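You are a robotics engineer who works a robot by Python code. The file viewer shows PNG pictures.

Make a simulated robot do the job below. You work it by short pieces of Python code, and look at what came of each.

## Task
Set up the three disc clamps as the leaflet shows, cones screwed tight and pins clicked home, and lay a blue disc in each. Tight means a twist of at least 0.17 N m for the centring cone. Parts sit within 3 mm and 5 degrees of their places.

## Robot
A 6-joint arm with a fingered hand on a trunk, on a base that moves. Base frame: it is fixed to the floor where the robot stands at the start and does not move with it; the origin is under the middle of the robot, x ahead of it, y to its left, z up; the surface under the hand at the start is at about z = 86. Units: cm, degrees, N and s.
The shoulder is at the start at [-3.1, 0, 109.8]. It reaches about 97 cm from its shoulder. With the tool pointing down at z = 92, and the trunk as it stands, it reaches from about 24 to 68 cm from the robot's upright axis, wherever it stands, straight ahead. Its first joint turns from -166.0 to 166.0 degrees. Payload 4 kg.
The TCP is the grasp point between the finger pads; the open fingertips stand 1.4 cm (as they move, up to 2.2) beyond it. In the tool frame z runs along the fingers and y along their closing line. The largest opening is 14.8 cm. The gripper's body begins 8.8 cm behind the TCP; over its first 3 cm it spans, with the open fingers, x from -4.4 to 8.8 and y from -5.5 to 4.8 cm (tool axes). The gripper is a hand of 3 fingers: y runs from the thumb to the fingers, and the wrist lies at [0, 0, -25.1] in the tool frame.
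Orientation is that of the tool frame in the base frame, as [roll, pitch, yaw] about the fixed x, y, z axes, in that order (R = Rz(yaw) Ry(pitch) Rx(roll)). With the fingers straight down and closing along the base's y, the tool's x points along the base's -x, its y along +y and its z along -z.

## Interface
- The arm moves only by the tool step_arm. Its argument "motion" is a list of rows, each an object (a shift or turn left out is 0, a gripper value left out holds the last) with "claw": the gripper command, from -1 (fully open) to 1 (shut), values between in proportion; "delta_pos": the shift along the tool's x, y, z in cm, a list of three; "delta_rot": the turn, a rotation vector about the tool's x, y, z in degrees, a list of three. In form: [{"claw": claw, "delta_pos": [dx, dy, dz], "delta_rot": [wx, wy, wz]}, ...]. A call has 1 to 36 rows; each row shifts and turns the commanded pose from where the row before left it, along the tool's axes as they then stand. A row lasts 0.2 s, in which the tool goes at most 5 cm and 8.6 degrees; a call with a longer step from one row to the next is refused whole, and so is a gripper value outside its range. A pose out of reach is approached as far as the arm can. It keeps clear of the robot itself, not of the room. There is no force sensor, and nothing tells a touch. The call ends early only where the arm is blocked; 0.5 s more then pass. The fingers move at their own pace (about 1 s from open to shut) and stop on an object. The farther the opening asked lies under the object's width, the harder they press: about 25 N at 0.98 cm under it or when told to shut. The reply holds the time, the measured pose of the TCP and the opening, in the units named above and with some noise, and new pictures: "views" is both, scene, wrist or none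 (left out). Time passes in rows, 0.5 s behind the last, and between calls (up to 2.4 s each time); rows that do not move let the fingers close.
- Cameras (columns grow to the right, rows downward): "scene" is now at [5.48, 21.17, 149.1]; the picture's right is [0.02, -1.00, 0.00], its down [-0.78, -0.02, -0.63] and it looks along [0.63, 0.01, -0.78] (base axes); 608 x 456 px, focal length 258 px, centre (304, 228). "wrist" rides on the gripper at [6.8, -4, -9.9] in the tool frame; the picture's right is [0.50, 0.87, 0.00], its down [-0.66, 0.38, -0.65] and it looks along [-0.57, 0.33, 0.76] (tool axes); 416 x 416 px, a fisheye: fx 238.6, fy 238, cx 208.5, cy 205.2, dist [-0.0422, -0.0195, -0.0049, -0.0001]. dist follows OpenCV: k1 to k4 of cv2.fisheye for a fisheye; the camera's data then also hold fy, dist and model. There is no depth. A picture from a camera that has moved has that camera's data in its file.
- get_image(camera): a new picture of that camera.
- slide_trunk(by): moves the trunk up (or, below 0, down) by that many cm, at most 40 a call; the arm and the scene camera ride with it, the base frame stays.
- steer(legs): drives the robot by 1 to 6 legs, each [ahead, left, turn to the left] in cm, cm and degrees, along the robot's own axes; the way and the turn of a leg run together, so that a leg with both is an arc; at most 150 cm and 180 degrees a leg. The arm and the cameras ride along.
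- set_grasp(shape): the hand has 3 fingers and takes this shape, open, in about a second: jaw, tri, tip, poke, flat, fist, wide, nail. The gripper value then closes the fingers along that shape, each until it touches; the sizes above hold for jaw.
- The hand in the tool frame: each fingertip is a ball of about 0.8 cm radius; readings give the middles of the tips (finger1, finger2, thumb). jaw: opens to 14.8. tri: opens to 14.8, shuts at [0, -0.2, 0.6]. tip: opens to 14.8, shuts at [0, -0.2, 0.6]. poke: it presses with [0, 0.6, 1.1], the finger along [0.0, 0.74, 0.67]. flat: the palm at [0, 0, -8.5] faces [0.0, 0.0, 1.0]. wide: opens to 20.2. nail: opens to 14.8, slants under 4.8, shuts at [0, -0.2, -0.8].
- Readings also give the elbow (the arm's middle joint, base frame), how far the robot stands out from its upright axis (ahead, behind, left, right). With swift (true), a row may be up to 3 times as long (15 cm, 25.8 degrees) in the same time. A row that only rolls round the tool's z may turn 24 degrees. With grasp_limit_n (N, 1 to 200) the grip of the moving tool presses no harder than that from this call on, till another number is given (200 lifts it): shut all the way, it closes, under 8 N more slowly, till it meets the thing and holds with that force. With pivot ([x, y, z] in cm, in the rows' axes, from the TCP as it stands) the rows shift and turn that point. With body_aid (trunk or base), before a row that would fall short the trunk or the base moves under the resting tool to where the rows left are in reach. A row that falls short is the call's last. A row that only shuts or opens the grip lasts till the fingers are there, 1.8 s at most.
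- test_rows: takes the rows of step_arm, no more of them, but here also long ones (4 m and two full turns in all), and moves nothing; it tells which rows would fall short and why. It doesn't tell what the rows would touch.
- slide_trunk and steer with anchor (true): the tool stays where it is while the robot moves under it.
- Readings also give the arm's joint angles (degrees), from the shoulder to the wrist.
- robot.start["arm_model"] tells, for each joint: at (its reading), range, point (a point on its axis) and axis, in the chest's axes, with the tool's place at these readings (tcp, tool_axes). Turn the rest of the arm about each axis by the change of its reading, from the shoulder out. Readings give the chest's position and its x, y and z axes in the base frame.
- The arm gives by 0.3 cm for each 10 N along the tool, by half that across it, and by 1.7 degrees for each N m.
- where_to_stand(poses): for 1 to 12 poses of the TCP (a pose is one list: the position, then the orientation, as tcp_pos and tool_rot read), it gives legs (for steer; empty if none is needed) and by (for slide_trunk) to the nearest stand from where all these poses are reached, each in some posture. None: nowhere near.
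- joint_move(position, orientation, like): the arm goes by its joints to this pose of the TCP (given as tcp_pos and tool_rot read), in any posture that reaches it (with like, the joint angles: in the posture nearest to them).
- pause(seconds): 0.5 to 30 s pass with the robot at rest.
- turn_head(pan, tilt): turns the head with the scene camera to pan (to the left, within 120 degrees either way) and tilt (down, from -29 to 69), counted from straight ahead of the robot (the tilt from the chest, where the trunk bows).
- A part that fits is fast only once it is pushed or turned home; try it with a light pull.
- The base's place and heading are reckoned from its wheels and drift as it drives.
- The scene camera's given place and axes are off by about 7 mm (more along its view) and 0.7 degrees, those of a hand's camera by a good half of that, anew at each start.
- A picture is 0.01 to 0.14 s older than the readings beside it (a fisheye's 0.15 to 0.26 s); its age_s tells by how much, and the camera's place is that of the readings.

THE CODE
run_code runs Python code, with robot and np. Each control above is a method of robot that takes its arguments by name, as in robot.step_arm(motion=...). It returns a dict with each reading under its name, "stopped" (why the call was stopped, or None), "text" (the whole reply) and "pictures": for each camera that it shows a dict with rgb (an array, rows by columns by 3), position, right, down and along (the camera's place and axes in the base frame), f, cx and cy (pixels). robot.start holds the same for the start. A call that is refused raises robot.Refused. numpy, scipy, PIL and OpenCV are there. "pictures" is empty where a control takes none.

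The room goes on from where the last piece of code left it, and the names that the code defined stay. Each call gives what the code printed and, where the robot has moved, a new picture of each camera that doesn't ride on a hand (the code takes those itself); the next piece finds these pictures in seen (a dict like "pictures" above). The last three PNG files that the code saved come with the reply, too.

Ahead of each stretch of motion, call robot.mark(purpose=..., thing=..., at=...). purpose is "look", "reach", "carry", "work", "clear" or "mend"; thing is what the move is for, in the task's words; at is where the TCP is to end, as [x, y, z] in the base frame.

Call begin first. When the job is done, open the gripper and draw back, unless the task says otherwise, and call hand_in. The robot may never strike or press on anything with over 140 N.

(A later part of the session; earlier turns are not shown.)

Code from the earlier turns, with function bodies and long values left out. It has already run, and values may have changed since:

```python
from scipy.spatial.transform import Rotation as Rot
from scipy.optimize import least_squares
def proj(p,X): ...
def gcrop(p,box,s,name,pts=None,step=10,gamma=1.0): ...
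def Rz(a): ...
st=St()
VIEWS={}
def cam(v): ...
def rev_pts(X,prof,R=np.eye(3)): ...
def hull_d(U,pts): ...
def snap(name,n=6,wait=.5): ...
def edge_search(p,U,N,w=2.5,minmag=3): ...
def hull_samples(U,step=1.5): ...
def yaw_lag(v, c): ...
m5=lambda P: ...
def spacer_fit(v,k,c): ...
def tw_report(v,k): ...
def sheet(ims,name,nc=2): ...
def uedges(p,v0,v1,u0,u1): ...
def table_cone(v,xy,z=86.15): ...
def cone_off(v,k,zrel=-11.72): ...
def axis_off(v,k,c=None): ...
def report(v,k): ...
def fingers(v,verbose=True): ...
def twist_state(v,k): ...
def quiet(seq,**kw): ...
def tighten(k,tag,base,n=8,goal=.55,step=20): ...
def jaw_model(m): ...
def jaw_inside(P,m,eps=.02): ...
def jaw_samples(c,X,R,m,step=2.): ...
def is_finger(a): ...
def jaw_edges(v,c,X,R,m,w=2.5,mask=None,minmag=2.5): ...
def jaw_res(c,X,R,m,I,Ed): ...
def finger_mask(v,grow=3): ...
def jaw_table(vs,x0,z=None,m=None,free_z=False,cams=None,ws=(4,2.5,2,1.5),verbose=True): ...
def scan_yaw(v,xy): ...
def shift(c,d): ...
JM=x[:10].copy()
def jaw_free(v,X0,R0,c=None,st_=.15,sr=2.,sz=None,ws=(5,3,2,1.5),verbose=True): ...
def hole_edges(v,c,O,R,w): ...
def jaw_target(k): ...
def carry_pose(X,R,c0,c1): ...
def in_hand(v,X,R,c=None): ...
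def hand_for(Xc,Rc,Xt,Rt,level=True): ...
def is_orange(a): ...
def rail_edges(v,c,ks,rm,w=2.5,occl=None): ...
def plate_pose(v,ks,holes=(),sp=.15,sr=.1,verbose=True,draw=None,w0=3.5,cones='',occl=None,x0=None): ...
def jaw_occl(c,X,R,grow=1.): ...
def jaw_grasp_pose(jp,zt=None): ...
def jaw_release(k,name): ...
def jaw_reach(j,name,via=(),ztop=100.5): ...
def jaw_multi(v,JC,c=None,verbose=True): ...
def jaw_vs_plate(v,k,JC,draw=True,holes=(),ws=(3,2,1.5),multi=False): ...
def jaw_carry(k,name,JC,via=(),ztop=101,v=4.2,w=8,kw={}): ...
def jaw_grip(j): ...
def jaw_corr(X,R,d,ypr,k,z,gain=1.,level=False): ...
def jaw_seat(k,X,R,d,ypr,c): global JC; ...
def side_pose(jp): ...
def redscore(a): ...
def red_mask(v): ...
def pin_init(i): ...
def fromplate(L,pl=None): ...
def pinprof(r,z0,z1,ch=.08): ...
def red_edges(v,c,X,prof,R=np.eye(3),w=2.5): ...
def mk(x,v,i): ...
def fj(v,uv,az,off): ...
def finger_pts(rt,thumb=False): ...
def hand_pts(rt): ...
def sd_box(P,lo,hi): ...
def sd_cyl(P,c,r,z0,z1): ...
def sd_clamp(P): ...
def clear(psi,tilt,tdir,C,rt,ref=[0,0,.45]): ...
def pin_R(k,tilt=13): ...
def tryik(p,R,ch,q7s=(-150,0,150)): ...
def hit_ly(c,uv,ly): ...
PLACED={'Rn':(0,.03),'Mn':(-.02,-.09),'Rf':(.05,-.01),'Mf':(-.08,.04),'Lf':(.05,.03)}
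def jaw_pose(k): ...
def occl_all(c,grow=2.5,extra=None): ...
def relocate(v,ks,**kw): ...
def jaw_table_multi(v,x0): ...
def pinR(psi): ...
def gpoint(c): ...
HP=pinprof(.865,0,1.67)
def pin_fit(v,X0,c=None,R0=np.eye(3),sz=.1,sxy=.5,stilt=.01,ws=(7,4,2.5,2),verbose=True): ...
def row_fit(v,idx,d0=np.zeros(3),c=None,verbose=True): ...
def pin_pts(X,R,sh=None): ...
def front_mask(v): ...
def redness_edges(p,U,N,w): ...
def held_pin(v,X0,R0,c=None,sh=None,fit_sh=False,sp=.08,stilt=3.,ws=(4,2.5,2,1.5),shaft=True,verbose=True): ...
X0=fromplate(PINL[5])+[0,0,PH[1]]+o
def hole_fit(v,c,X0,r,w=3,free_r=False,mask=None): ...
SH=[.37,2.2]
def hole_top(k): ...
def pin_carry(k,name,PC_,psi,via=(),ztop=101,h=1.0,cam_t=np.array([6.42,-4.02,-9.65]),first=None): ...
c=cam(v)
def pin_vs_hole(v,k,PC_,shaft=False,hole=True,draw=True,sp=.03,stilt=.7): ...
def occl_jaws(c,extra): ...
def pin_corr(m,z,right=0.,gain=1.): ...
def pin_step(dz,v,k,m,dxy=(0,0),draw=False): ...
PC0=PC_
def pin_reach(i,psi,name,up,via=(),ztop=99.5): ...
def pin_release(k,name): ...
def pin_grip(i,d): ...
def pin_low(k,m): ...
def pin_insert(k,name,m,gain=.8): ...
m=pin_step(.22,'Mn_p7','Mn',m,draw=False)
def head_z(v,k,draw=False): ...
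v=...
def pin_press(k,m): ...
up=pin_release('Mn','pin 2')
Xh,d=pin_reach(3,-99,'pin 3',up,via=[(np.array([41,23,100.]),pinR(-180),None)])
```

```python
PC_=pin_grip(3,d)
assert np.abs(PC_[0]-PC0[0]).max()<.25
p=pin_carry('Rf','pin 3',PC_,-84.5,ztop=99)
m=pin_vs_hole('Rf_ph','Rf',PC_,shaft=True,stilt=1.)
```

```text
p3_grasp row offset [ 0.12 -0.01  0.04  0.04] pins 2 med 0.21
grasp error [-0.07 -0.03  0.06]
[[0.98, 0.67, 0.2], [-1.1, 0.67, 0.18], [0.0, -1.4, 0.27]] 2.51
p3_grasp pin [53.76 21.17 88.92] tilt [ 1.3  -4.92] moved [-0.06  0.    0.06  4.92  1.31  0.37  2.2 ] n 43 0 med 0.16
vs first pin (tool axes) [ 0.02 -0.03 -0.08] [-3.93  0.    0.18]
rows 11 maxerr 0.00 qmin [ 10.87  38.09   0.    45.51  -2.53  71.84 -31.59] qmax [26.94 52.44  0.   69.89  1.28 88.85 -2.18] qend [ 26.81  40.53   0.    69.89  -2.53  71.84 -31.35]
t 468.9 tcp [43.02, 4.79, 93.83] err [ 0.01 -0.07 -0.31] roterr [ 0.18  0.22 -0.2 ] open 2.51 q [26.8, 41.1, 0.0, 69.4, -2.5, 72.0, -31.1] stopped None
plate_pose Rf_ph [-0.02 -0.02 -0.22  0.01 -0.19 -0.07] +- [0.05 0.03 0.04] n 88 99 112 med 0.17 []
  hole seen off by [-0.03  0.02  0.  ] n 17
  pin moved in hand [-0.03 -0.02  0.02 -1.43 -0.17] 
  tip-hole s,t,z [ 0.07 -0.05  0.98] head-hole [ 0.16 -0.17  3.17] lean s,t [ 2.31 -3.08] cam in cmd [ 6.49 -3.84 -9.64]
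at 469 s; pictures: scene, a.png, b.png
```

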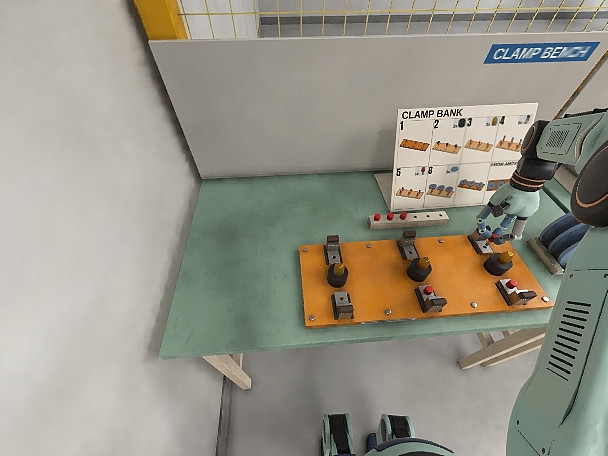

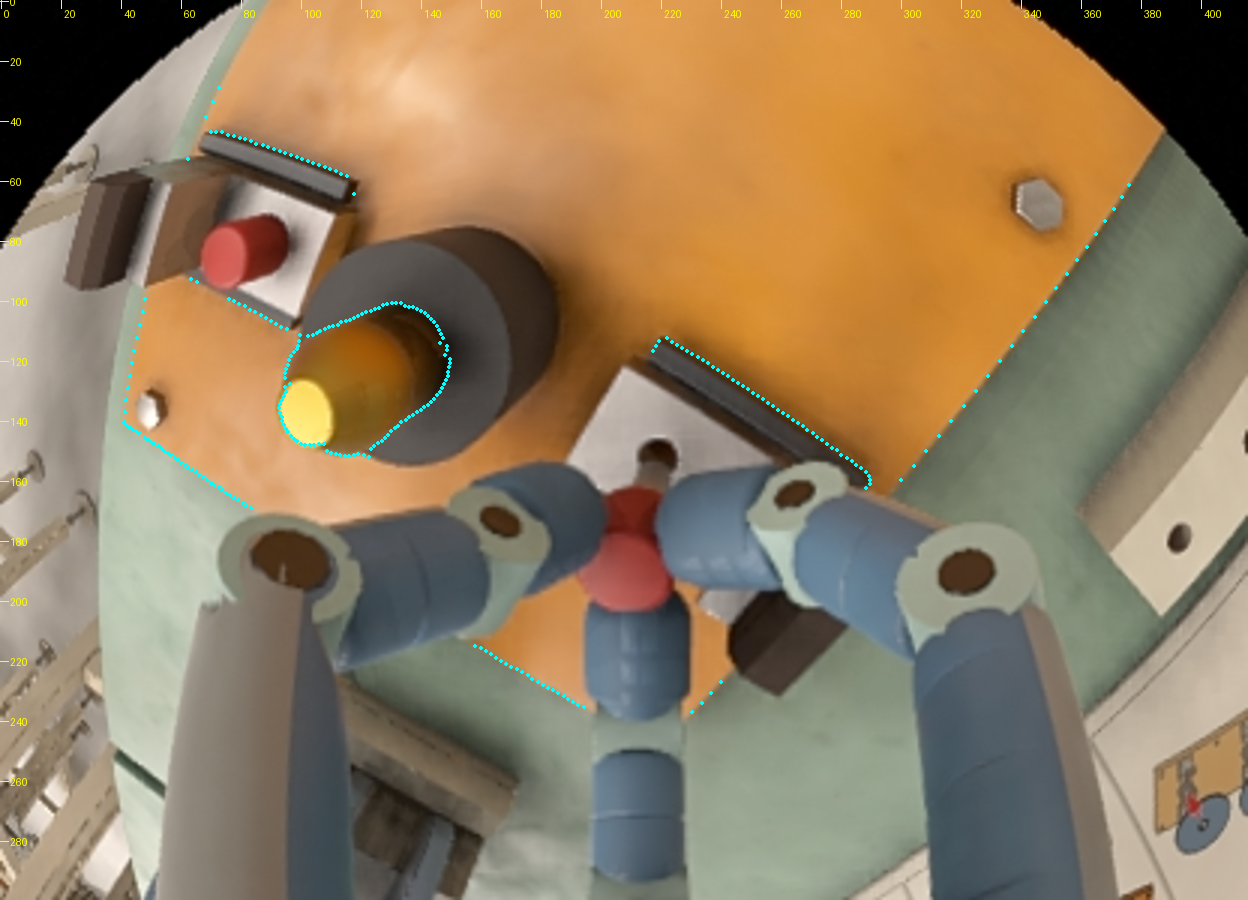

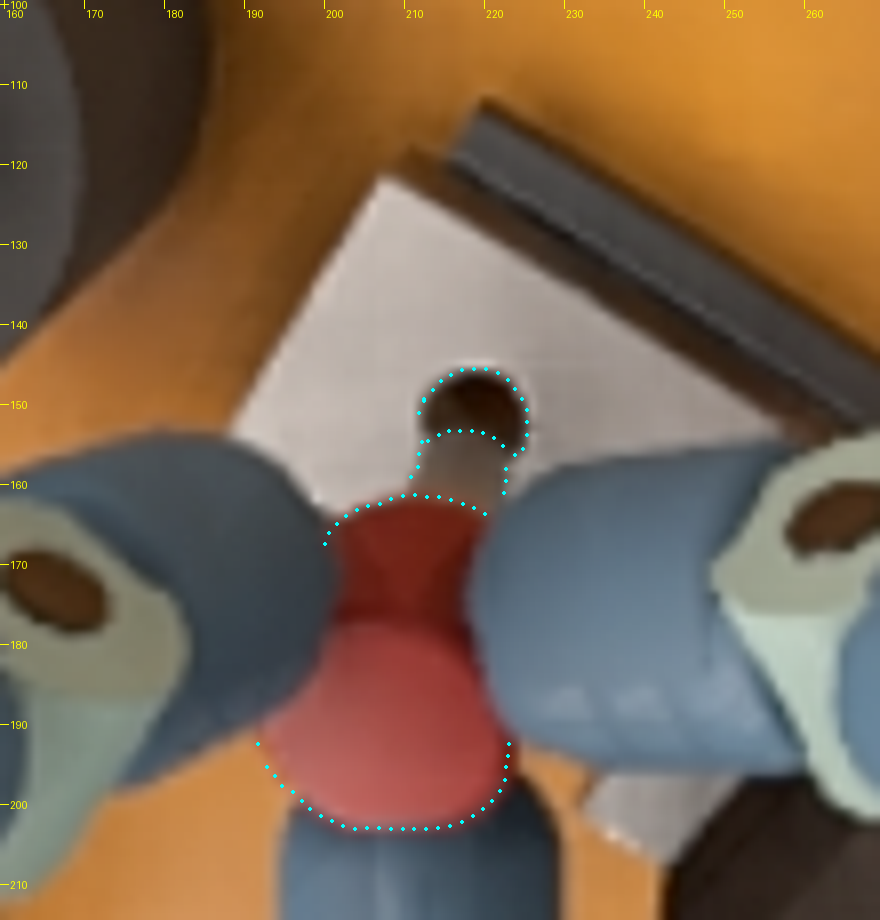

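```python
def seated(v,k,c):
    X0=jaw_target(k)[0]+[0,0,JM[5]];x=np.zeros(3);fm=finger_mask(v,2)
    for w in (4,2.5,2):
        P,N=hull_samples(proj(c,rev_pts(X0+x,HP)));mm=fm(P)&fm(P+N*1.5)&(P.min(1)>4)&(P.max(1)<411);E,ok=edge_search(VIEWS[v],P[mm],N[mm],w);E=E[ok]
        s=least_squares(lambda x:np.r_[hull_d(proj(c,rev_pts(X0+x,HP)),E)/.6,x[:2]/.02,x[2]/1],x,loss='cauchy');x=s.x
    print('pin',k,'in',v,'head off home',x,len(E));return x
seated('Rf_ph','Rn',m['c'])
def pin_corr(m,z,k,rs=.4,rt=.8):
    a=jaw_target(k)[1];tip=m['Xp']-m['Rp'][:,2]*SH[1];l=Rz(-a)@m['Rp'][:,2];l=Rz(a)@np.r_[l[0]*rs,l[1]*rt,1.]
    Q=Rot.from_rotvec(np.cross(l,[0,0,1])).as_matrix();tn=tip+np.r_[-m['d'][:2],z-m['d'][2]]
    return tn+Q@(st.p-tip),Q@st.R
def pin_low(k,m):
    X,a=jaw_target(k);PLACED[k]=tuple((Rz(-a)@(m['Xh']-X))[:2]);print('jaw at',np.round(PLACED[k],2))
    p1,R1=pin_corr(m,.22,k)
    quiet([(p1+[0,0,.3],R1,st.claw),(p1,R1,st.claw)])
    snap(k+'_pl');return pin_vs_hole(k+'_pl',k,m['PC'],hole=False,sp=.01,stilt=.2)
m=pin_low('Rf',m)
```

```text
pin Rn in Rf_ph head off home [ 0.01 -0.01  0.16] 57
jaw at [0.02 0.01]
plate_pose Rf_pl [-0.03  0.05 -0.05 -0.03 -0.22 -0.04] +- [0.04 0.03 0.04] n 61 95 119 med 0.15 []
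  pin moved in hand [-0.    0.01 -0.    0.01 -0.01] 
  tip-hole s,t,z [0.01 0.03 0.24] head-hole [ 0.05 -0.    2.44] lean s,t [ 1.19 -0.71] cam in cmd [ 6.47 -3.93 -9.65]
at 471 s; pictures: scene, a.png, b.png
```

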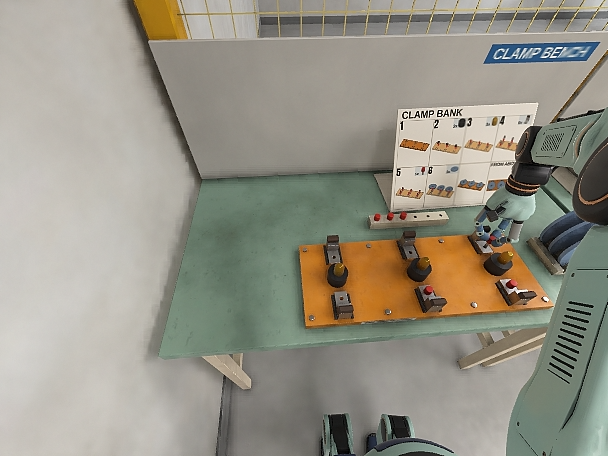

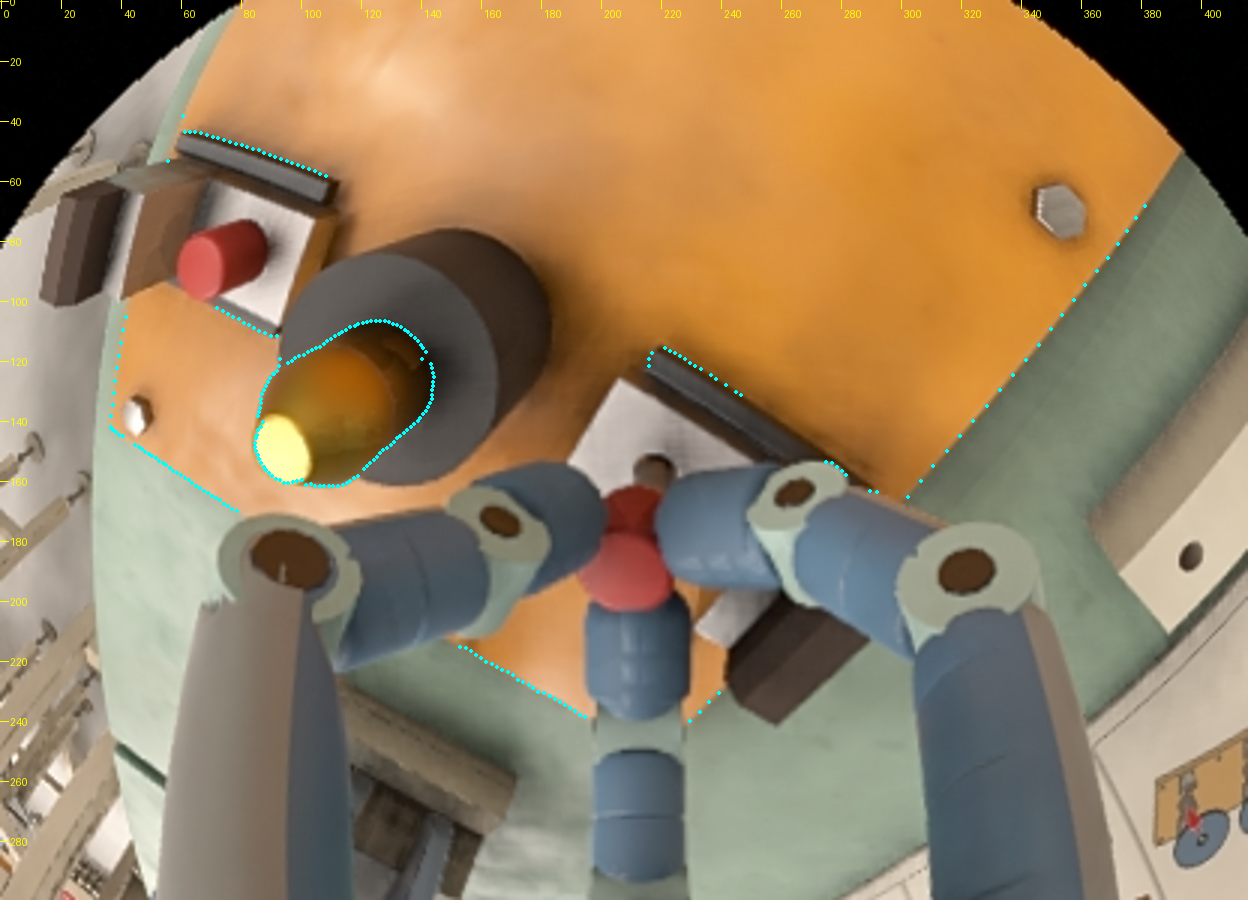

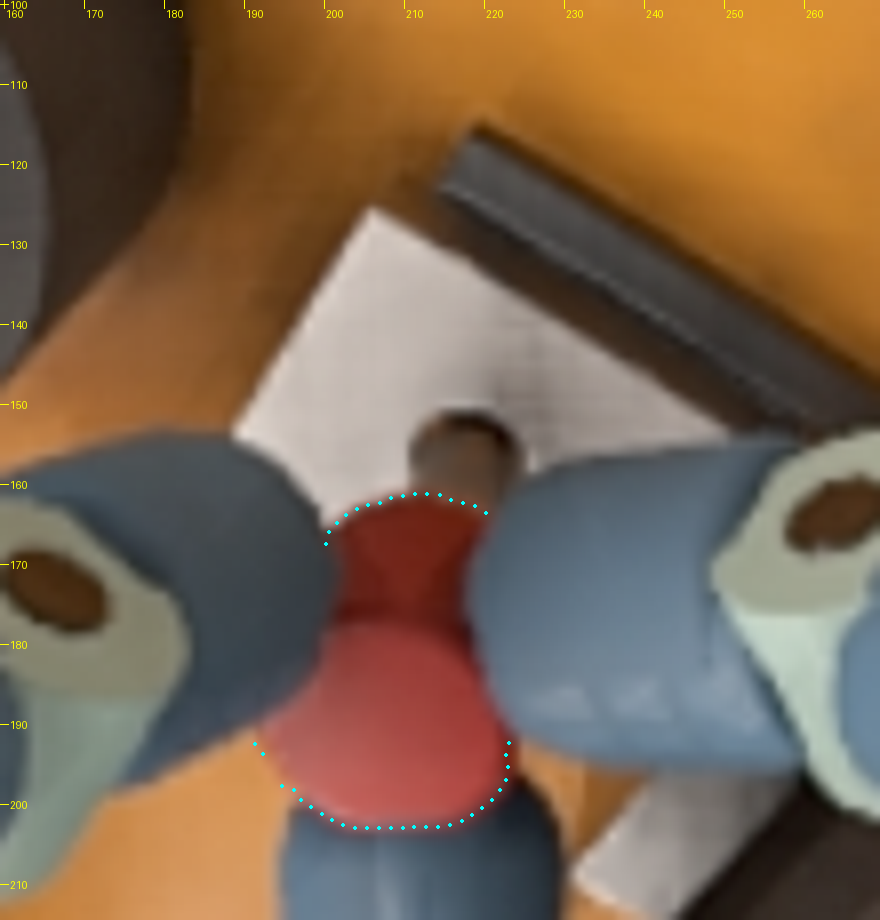

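```python
seated('Rf_pl','Rn',m['c'])
m=pin_insert('Rf','pin 3',m);seated('Rf_p1','Rn',m['c'])
x=pin_press('Rf',m)
v='Rf_p1';c=m['c'];X0=jaw_target('Rn')[0]+[0,0,JM[5]]
Xj,Rj,Ej=jaw_free(v,*jaw_pose('Rn'),c=c,st_=.1,sr=.5,ws=(3,2,1.5))
gcrop(VIEWS[v],(0,45,110,130),11,'c.png',step=10,pts=np.vstack([hull_samples(proj(c,rev_pts(X0,HP)))[0],proj(c,X0+Rz(-174.5)@[-1.78,1.485,0])[None],proj(c,X0+Rz(-174.5)@[2.2,1.485,0])[None],proj(c,X0+Rz(-174.5)@[-1.78,-1.485,0])[None],proj(c,X0+Rz(-174.5)@[2.2,-1.485,0])[None]]))
```

```text
pin Rn in Rf_pl head off home [ 0.01 -0.    0.17] 61
plate_pose Rf_p1 [-0.01  0.04 -0.01 -0.03 -0.14 -0.03] +- [0.04 0.03 0.04] n 52 96 129 med 0.15 []
  pin moved in hand [-0.02  0.09  0.11  0.25 -0.1 ] 
  tip-hole s,t,z [ 0.01  0.11 -0.53] head-hole [0.05 0.08 1.67] lean s,t [ 1.06 -0.88] cam in cmd [ 6.48 -3.93 -9.75]
Traceback (most recent call last):
  File "code153", line 2, in <module>
    m=pin_insert('Rf','pin 3',m);seated('Rf_p1','Rn',m['c'])
  File "code147", line 6, in pin_insert
    assert m['d'][2]<-.55,'not in'
           ^^^^^^^^^^^^^^
AssertionError: not in
at 472 s; pictures: scene, a.png, b.png
```

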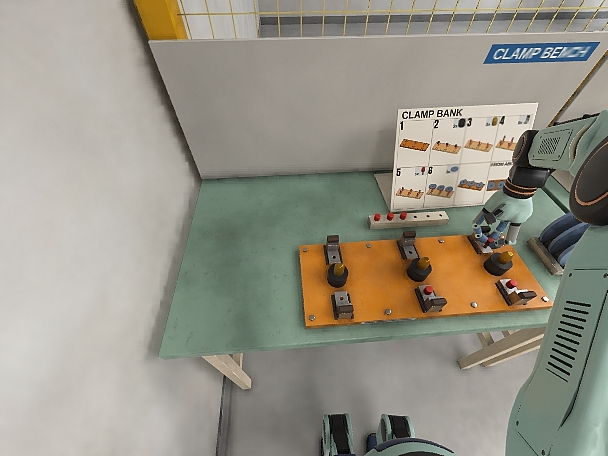

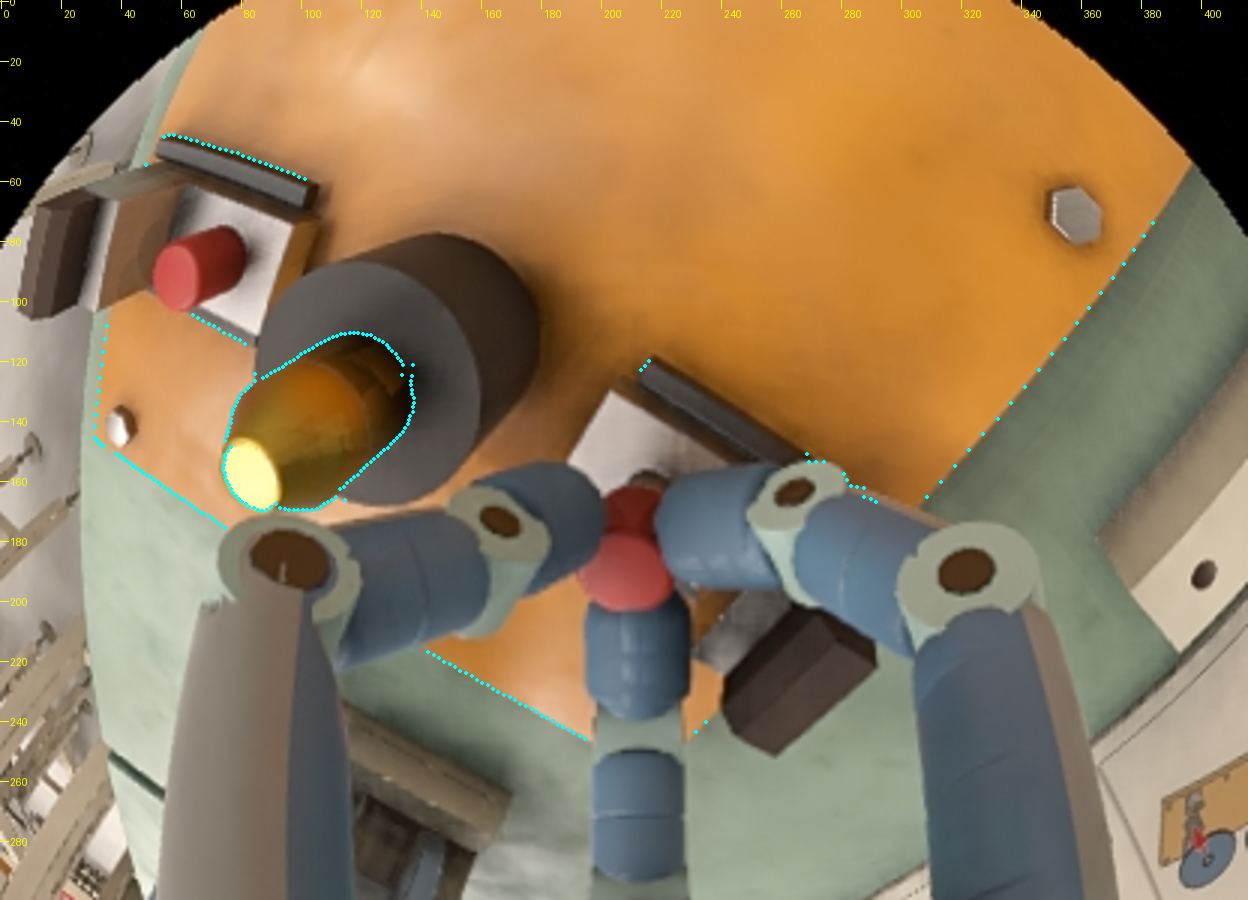

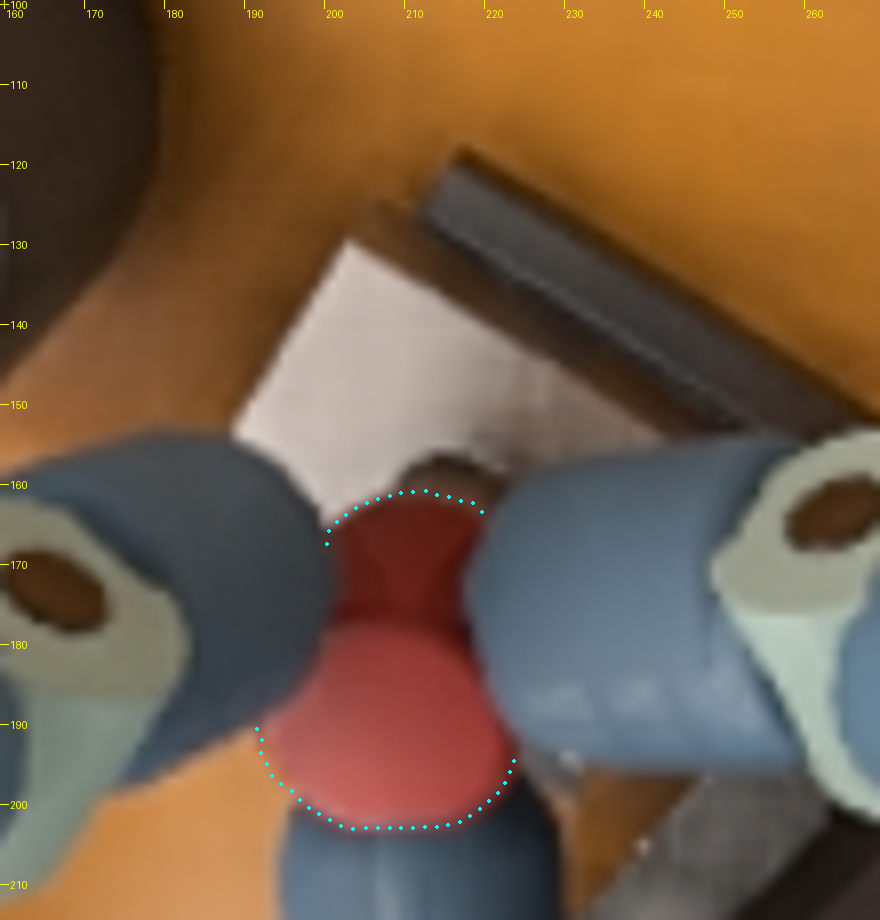

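```python
xh,cz,E=head_z('Rf_p1','Rf');print(xh)
m['Xp']=m['Xp']-[0,.06,.11]
seated('Rf_p1','Rn',m['c'])
x=pin_press('Rf',m)
v='Rf_p1';c=m['c'];X0=jaw_target('Rn')[0]+[0,0,JM[5]]
Xj,Rj,Ej=jaw_free(v,*jaw_pose('Rn'),c=c,st_=.1,sr=.5,ws=(3,2,1.5))
gcrop(VIEWS[v],(0,45,110,130),11,'c.png',step=10,pts=np.vstack([hull_samples(proj(c,rev_pts(X0,HP)))[0],proj(c,X0+Rz(-174.5)@[-1.78,1.485,0])[None],proj(c,X0+Rz(-174.5)@[2.2,1.485,0])[None],proj(c,X0+Rz(-174.5)@[-1.78,-1.485,0])[None],proj(c,X0+Rz(-174.5)@[2.2,-1.485,0])[None]]))
```

```text
[0.21 0.   0.23]
pin Rn in Rf_p1 head off home [ 0.    0.02 -0.47] 51
pressed: head [ 0.09 -0.22 -0.21] tcp-cmd [0.15 0.08 0.97] cam-cmd 11.14
pulled: head [ 0.01 -0.06  0.01] tcp-cmd [ 0.14 -0.03  0.17] cam-cmd 10.26
Rf_p1 jaw [31.38  4.25 88.5 ] ypr [-172.56    0.07   -0.91] moved [0.39 0.4  0.49 0.91 0.03 1.92] n 170 med 0.51
at 476 s; pictures: scene, b.png, c.png
```

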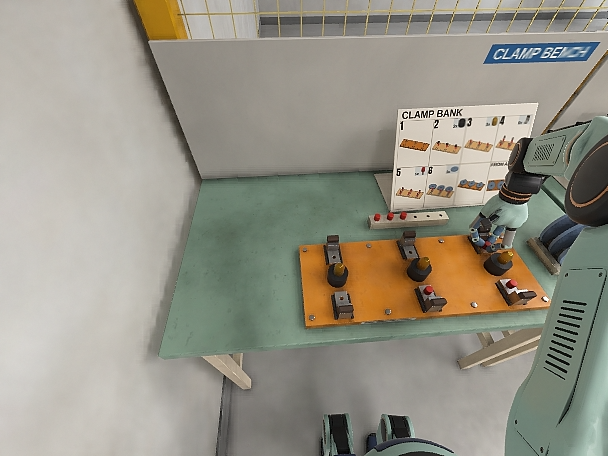

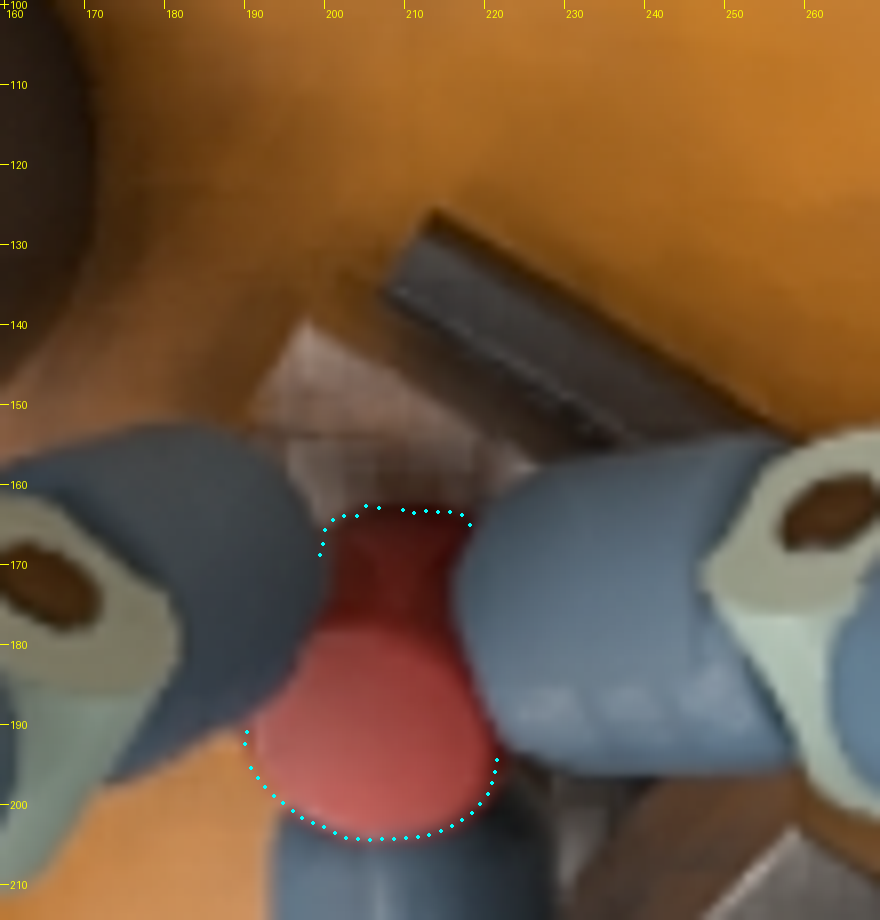

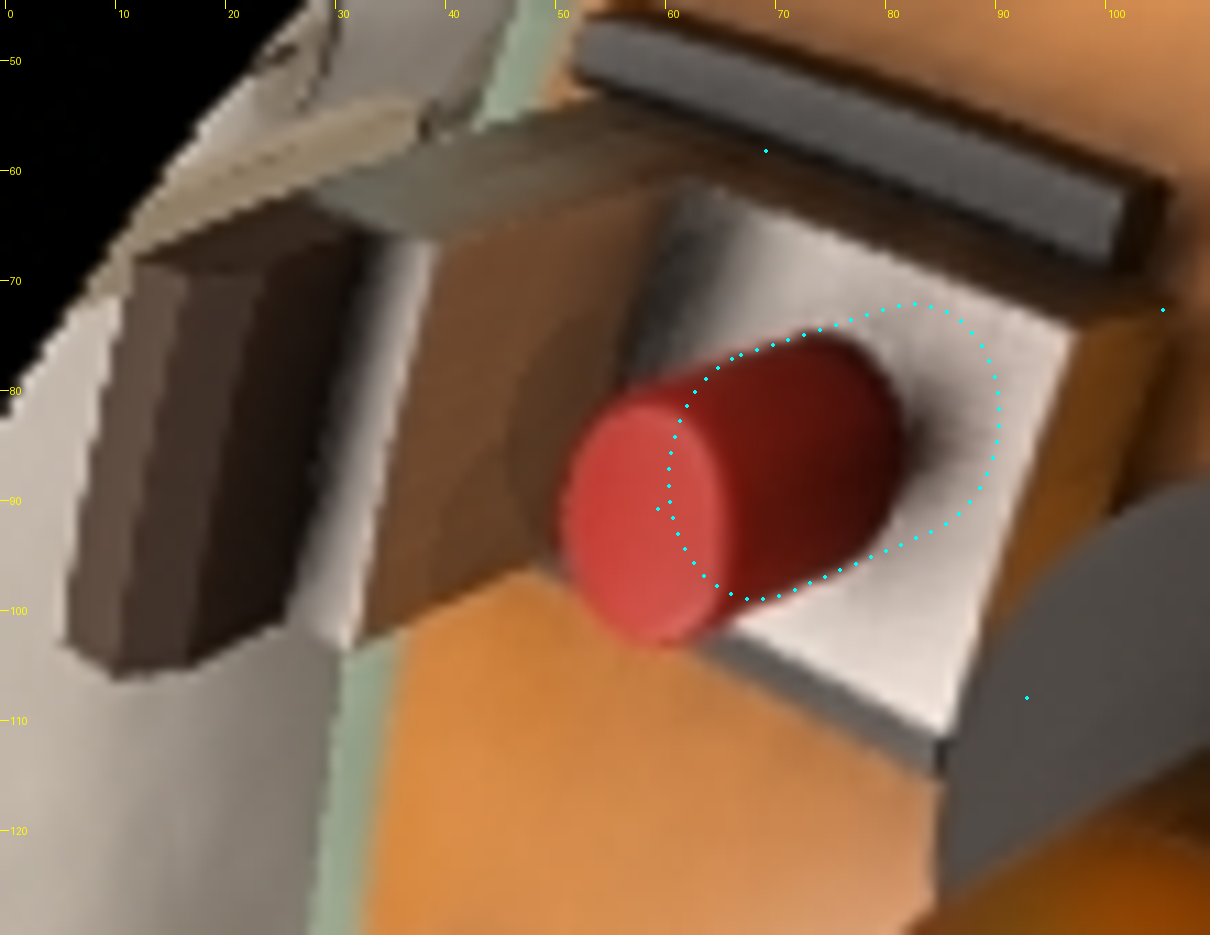

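```python
p0=st.p.copy();quiet([(p0+[0,0,z],st.R,st.claw) for z in (.4,.78)])
snap('Rf_p7');x,cz,E=head_z('Rf_p7','Rf');print('pulled: head',x,'tcp-cmd',np.array(st.r['tcp_pos'])-st.p,'cam-cmd %.2f'%(cz-st.p[2]),st.r['fingertips'])
gcrop(VIEWS['Rf_p7'],(160,100,270,215),8,'b.png',gamma=.8,step=10,pts=E)
def plate_cam(v,k):
    c0=cam(v);H=proj(c0,rev_pts(hole_top(k),[(1.1,0),(1.1,4.5)]))
    return plate_pose(v,k[0],sr=.12,sp=.2,cones=k[0],occl=occl_jaws(c0,lambda P:hull_d(H,P)>2))
for v in ['Rf_p1','Rf_p7']:
    c=plate_cam(v,'Rf');seated(v,'Rn',c)
v='Rf_p1';c=plate_cam(v,'Rf');X0=jaw_target('Rn')[0]+[0,0,JM[5]]
Xj,Rj,Ej=jaw_free(v,*jaw_pose('Rn'),c=c,st_=.1,sr=.5,ws=(3,2,1.5))
gcrop(VIEWS[v],(0,45,110,130),11,'c.png',step=10,pts=np.vstack([hull_samples(proj(c,rev_pts(X0,HP)))[0]]+[proj(c,X0+Rz(-174.5)@[a,b,0])[None] for a in(-1.78,2.2) for b in (1.485,-1.485)]))
```

```text
pulled: head [-0.   -0.01  0.07] tcp-cmd [ 0.17 -0.03 -0.63] cam-cmd 9.64 [[0.94, 0.62, 0.14], [-1.17, 0.57, 0.2], [-0.04, -1.6, 0.33]]
plate_pose Rf_p1 [-0.01  0.04 -0.01 -0.03 -0.14 -0.03] +- [0.04 0.03 0.04] n 52 96 129 med 0.15 []
pin Rn in Rf_p1 head off home [ 0.01 -0.    0.15] 63
plate_pose Rf_p7 [-0.05  0.01 -0.11 -0.   -0.22 -0.05] +- [0.04 0.03 0.03] n 27 77 129 med 0.14 []
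pin Rn in Rf_p7 head off home [ 0.01 -0.    0.15] 67
plate_pose Rf_p1 [-0.01  0.04 -0.01 -0.03 -0.14 -0.03] +- [0.04 0.03 0.04] n 52 96 129 med 0.15 []
Rf_p1 jaw [31.    3.88 88.03] ypr [-174.52    0.87   -1.11] moved [ 0.01  0.04  0.02  1.19 -0.76 -0.04] n 208 med 0.31
at 477 s; pictures: scene, b.png, c.png
```

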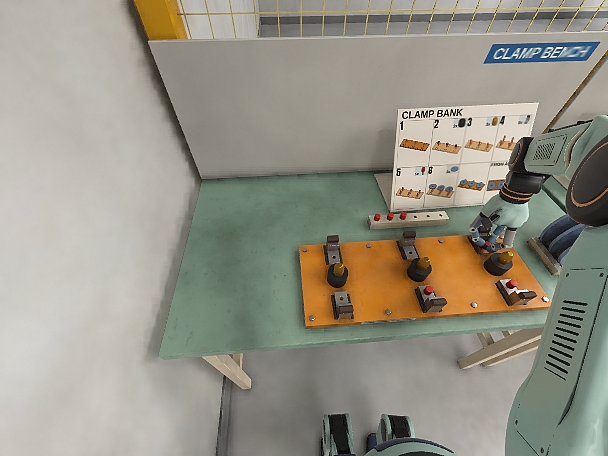

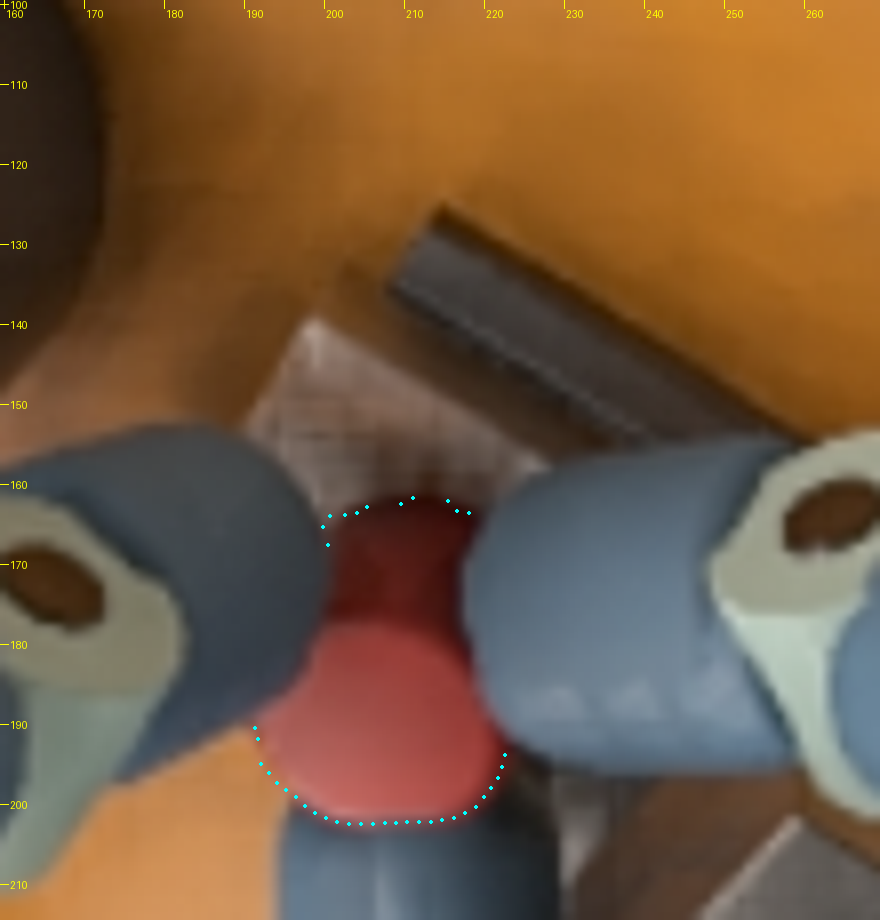

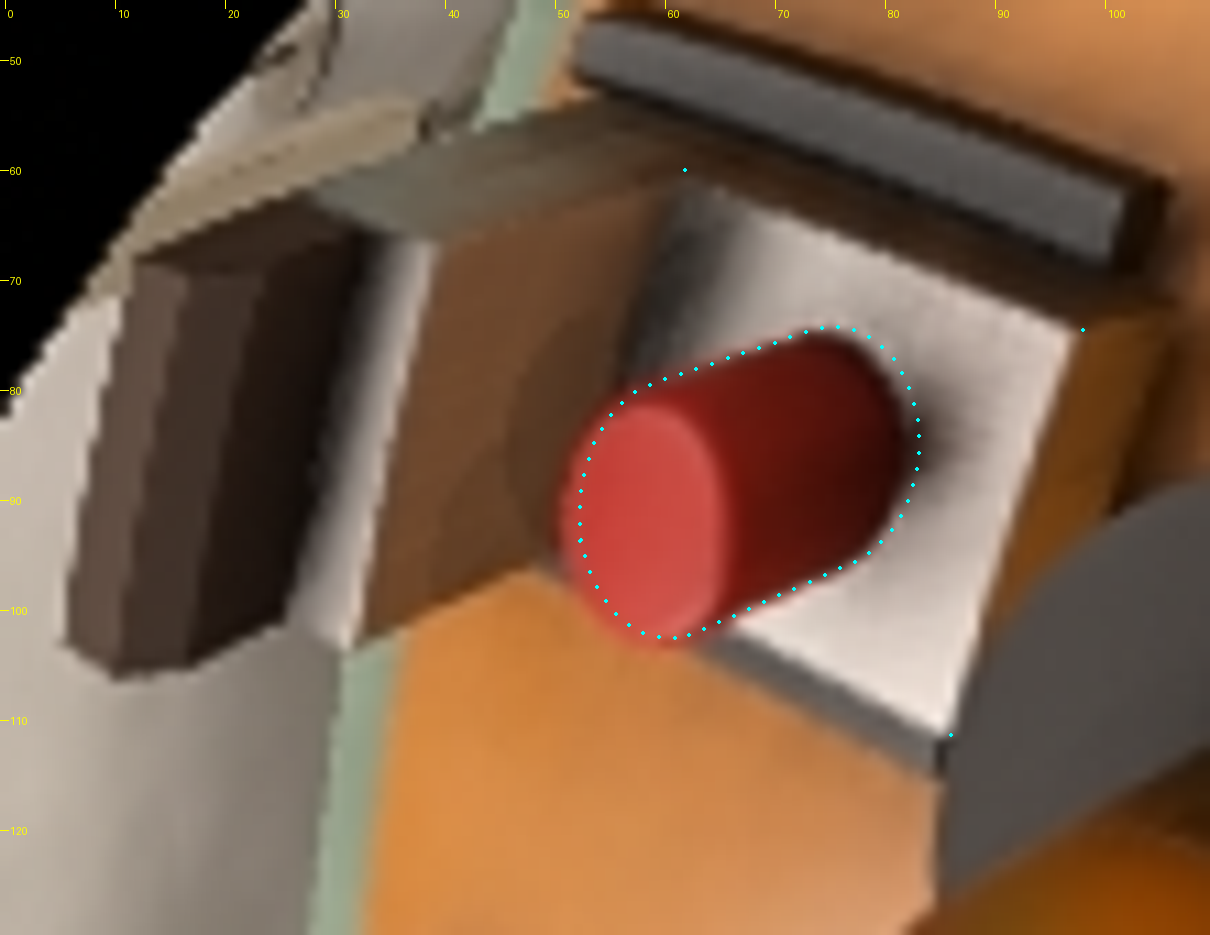

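```python
def pin_insert(k,name,m,gain=.8):
    robot.mark(purpose='work',thing=name,at=list(st.p-[0,0,2.4]))
    p0=st.p-np.r_[m['d'][:2]*gain,0];ax=m['Rp'][:,2]*[.6,.6,1];h=m['d'][2]
    quiet([(p0-ax*z,st.R,st.claw) for z in (max(h-.17,0),h+.08,h+.4,h+.75)])
    snap(k+'_p1');return pin_vs_hole(k+'_p1',k,m['PC'],hole=False,sp=.02,stilt=.7)
up=pin_release('Rf','pin 3')
Xh,d=pin_reach(2,-99,'pin 4',up,ztop=98)
```

```text
released [[1.1, 0.62, 0.31], [-1.28, 0.7, 0.26], [-0.05, -1.93, 0.56]] 2.65
rows 12 maxerr 0.00 qmin [  7.51  36.43   0.    51.74  -4.32  66.29 -29.71] qmax [26.02 49.09  0.   74.03  1.48 84.78  1.11] qend [ 7.51 49.09  0.   53.64  1.48 80.49  1.09]
t 481.0 tcp [53.48, 24.97, 92.74] err [ 0.04 -0.16 -0.15] roterr [ 0.  -0.   0.4] open 3.14 q [7.5, 49.6, 0.0, 52.9, 1.4, 80.7, 0.8] stopped None
p2_pre row offset [ 0.02 -0.02 -0.03  0.09] pins 3 med 0.16
p2_pre head [53.33 25.13 88.79] moved [-0.  0. -0. -0.  0.] n 66 med 0.15
to go [-0.02 -0.07 -2.23]
at 482 s; pictures: scene, b.png
```

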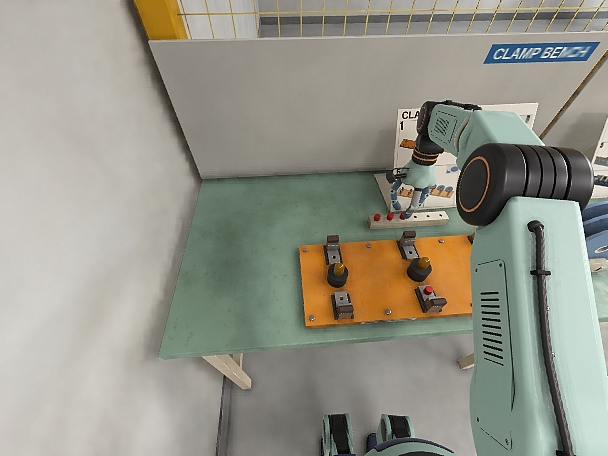

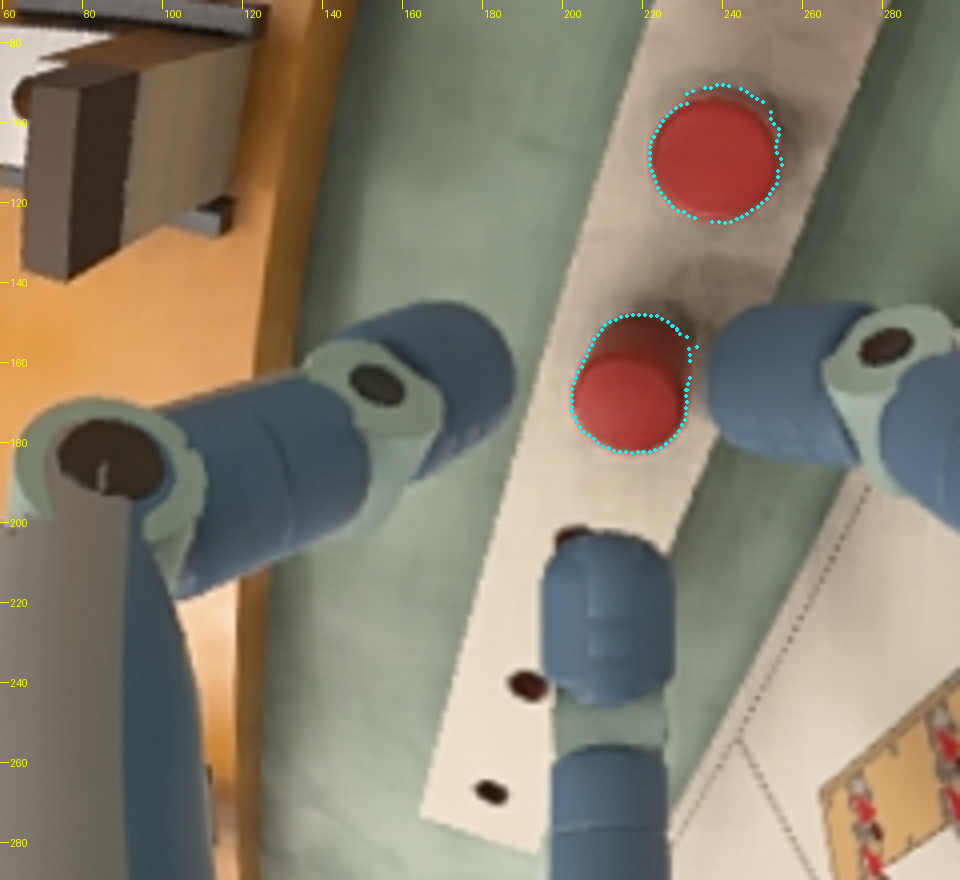

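```python
PC_=pin_grip(2,d+[0,0,.03])
assert np.abs(PC_[0]-PC0[0]).max()<.25
p=pin_carry('Mf','pin 4',PC_,-84.5,ztop=99)
m=pin_vs_hole('Mf_ph','Mf',PC_,shaft=True,stilt=1.);seated('Mf_ph','Mn',m['c'])
```

```text
p2_grasp row offset [-0.04  0.02  0.05  0.2 ] pins 2 med 0.22
grasp error [-0.    0.03  0.08]
[[1.16, 0.74, 0.25], [-1.03, 0.67, 0.14], [-0.03, -1.45, 0.26]] 2.47
p2_grasp pin [53.18 25.14 89.02] tilt [ 1.61 -0.77] moved [-0.09 -0.03  0.15  0.77  1.61  0.37  2.2 ] n 43 0 med 0.16
vs first pin (tool axes) [ 0.06 -0.02 -0.19] [ 0.05 -0.35  0.06]
rows 10 maxerr 0.00 qmin [  7.04  25.16   0.    52.18  -1.7   62.21 -11.81] qmax [ 7.68 49.76  0.   92.84  1.49 84.87  1.03] qend [  7.04  27.87   0.    92.84  -1.7   62.21 -11.59]
t 486.5 tcp [40.96, 25.88, 93.84] err [ 0.16 -0.04 -0.19] roterr [-0.01  0.1  -0.  ] open 2.49 q [7.1, 28.4, 0.0, 92.3, -1.8, 62.4, -11.7] stopped None
plate_pose Mf_ph [ 0.09 -0.02 -0.08  0.01 -0.19  0.18] +- [0.05 0.04 0.04] n 58 56 111 med 0.16 []
  hole seen off by [-0.05 -0.01  0.  ] n 16
  pin moved in hand [-0.03  0.    0.    1.09  0.68] 
  tip-hole s,t,z [0.07 0.   1.  ] head-hole [ 0.16 -0.06  3.2 ] lean s,t [ 2.45 -1.56] cam in cmd [ 6.4  -3.92 -9.65]
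pin Mn in Mf_ph head off home [ 0.01 -0.    0.16] 55
at 487 s; pictures: scene, a.png, b.png
```

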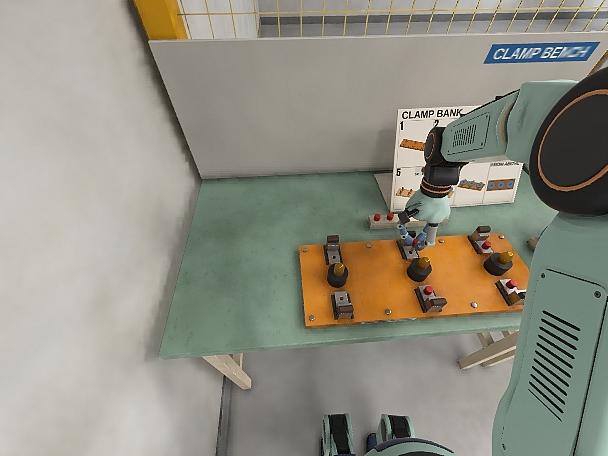

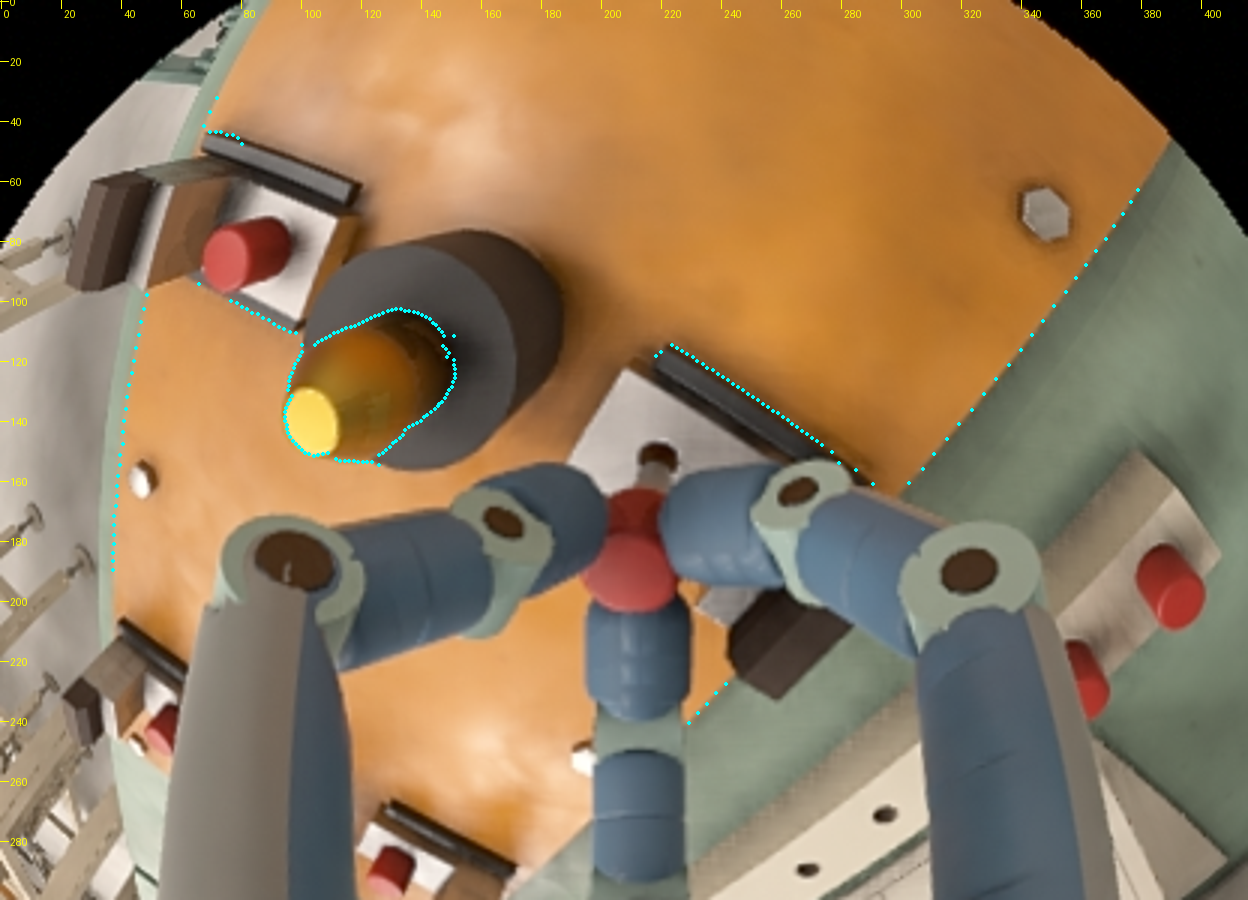

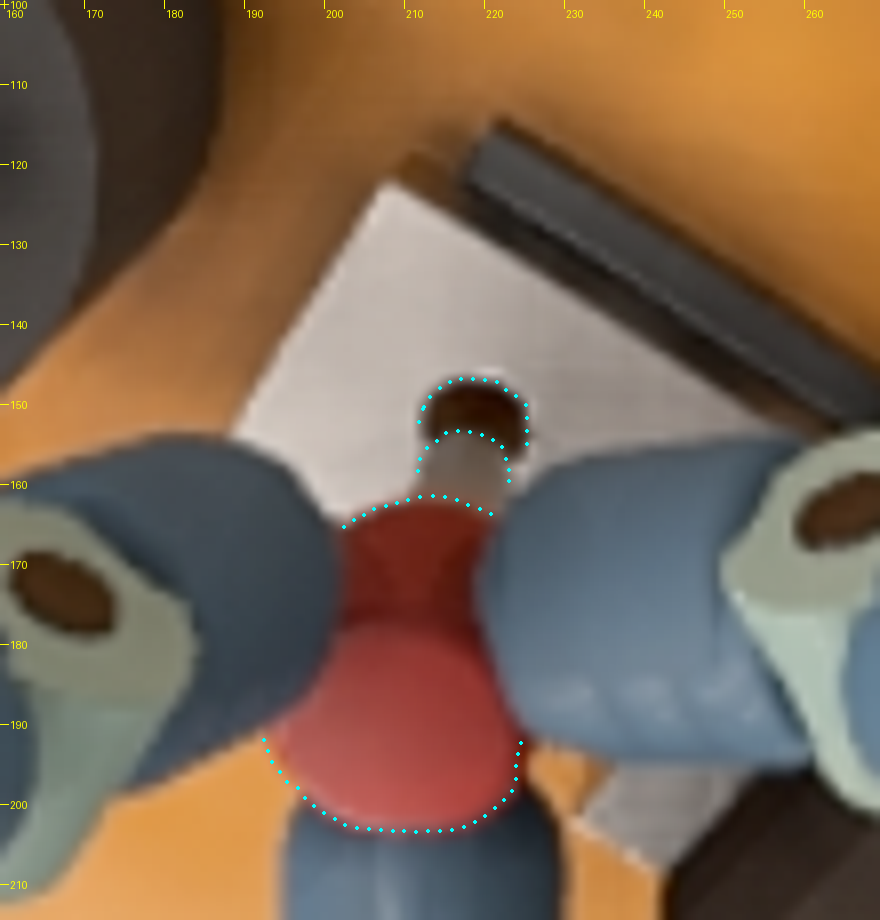

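```python
m=pin_low('Mf',m)
assert np.abs(m['d'][:2]).max()<.15
m=pin_insert('Mf','pin 4',m)
```

```text
jaw at [-0.13  0.03]
plate_pose Mf_pl [-0.15 -0.   -0.11  0.02 -0.09  0.06] +- [0.04 0.03 0.04] n 63 53 119 med 0.17 []
  pin moved in hand [-0.    0.   -0.    0.   -0.02] 
  tip-hole s,t,z [-0.03  0.11  0.2 ] head-hole [0.02 0.09 2.4 ] lean s,t [ 1.48 -0.43] cam in cmd [ 6.48 -3.95 -9.65]
plate_pose Mf_p1 [ 0.02 -0.01 -0.12  0.01 -0.18 -0.  ] +- [0.04 0.03 0.04] n 41 45 128 med 0.18 []
  pin moved in hand [ 0.   -0.    0.01  0.48 -0.13] 
  tip-hole s,t,z [ 0.08  0.   -0.63] head-hole [ 0.13 -0.03  1.57] lean s,t [ 1.29 -0.89] cam in cmd [ 6.44 -3.89 -9.78]
at 490 s; pictures: scene, a.png, b.png
```

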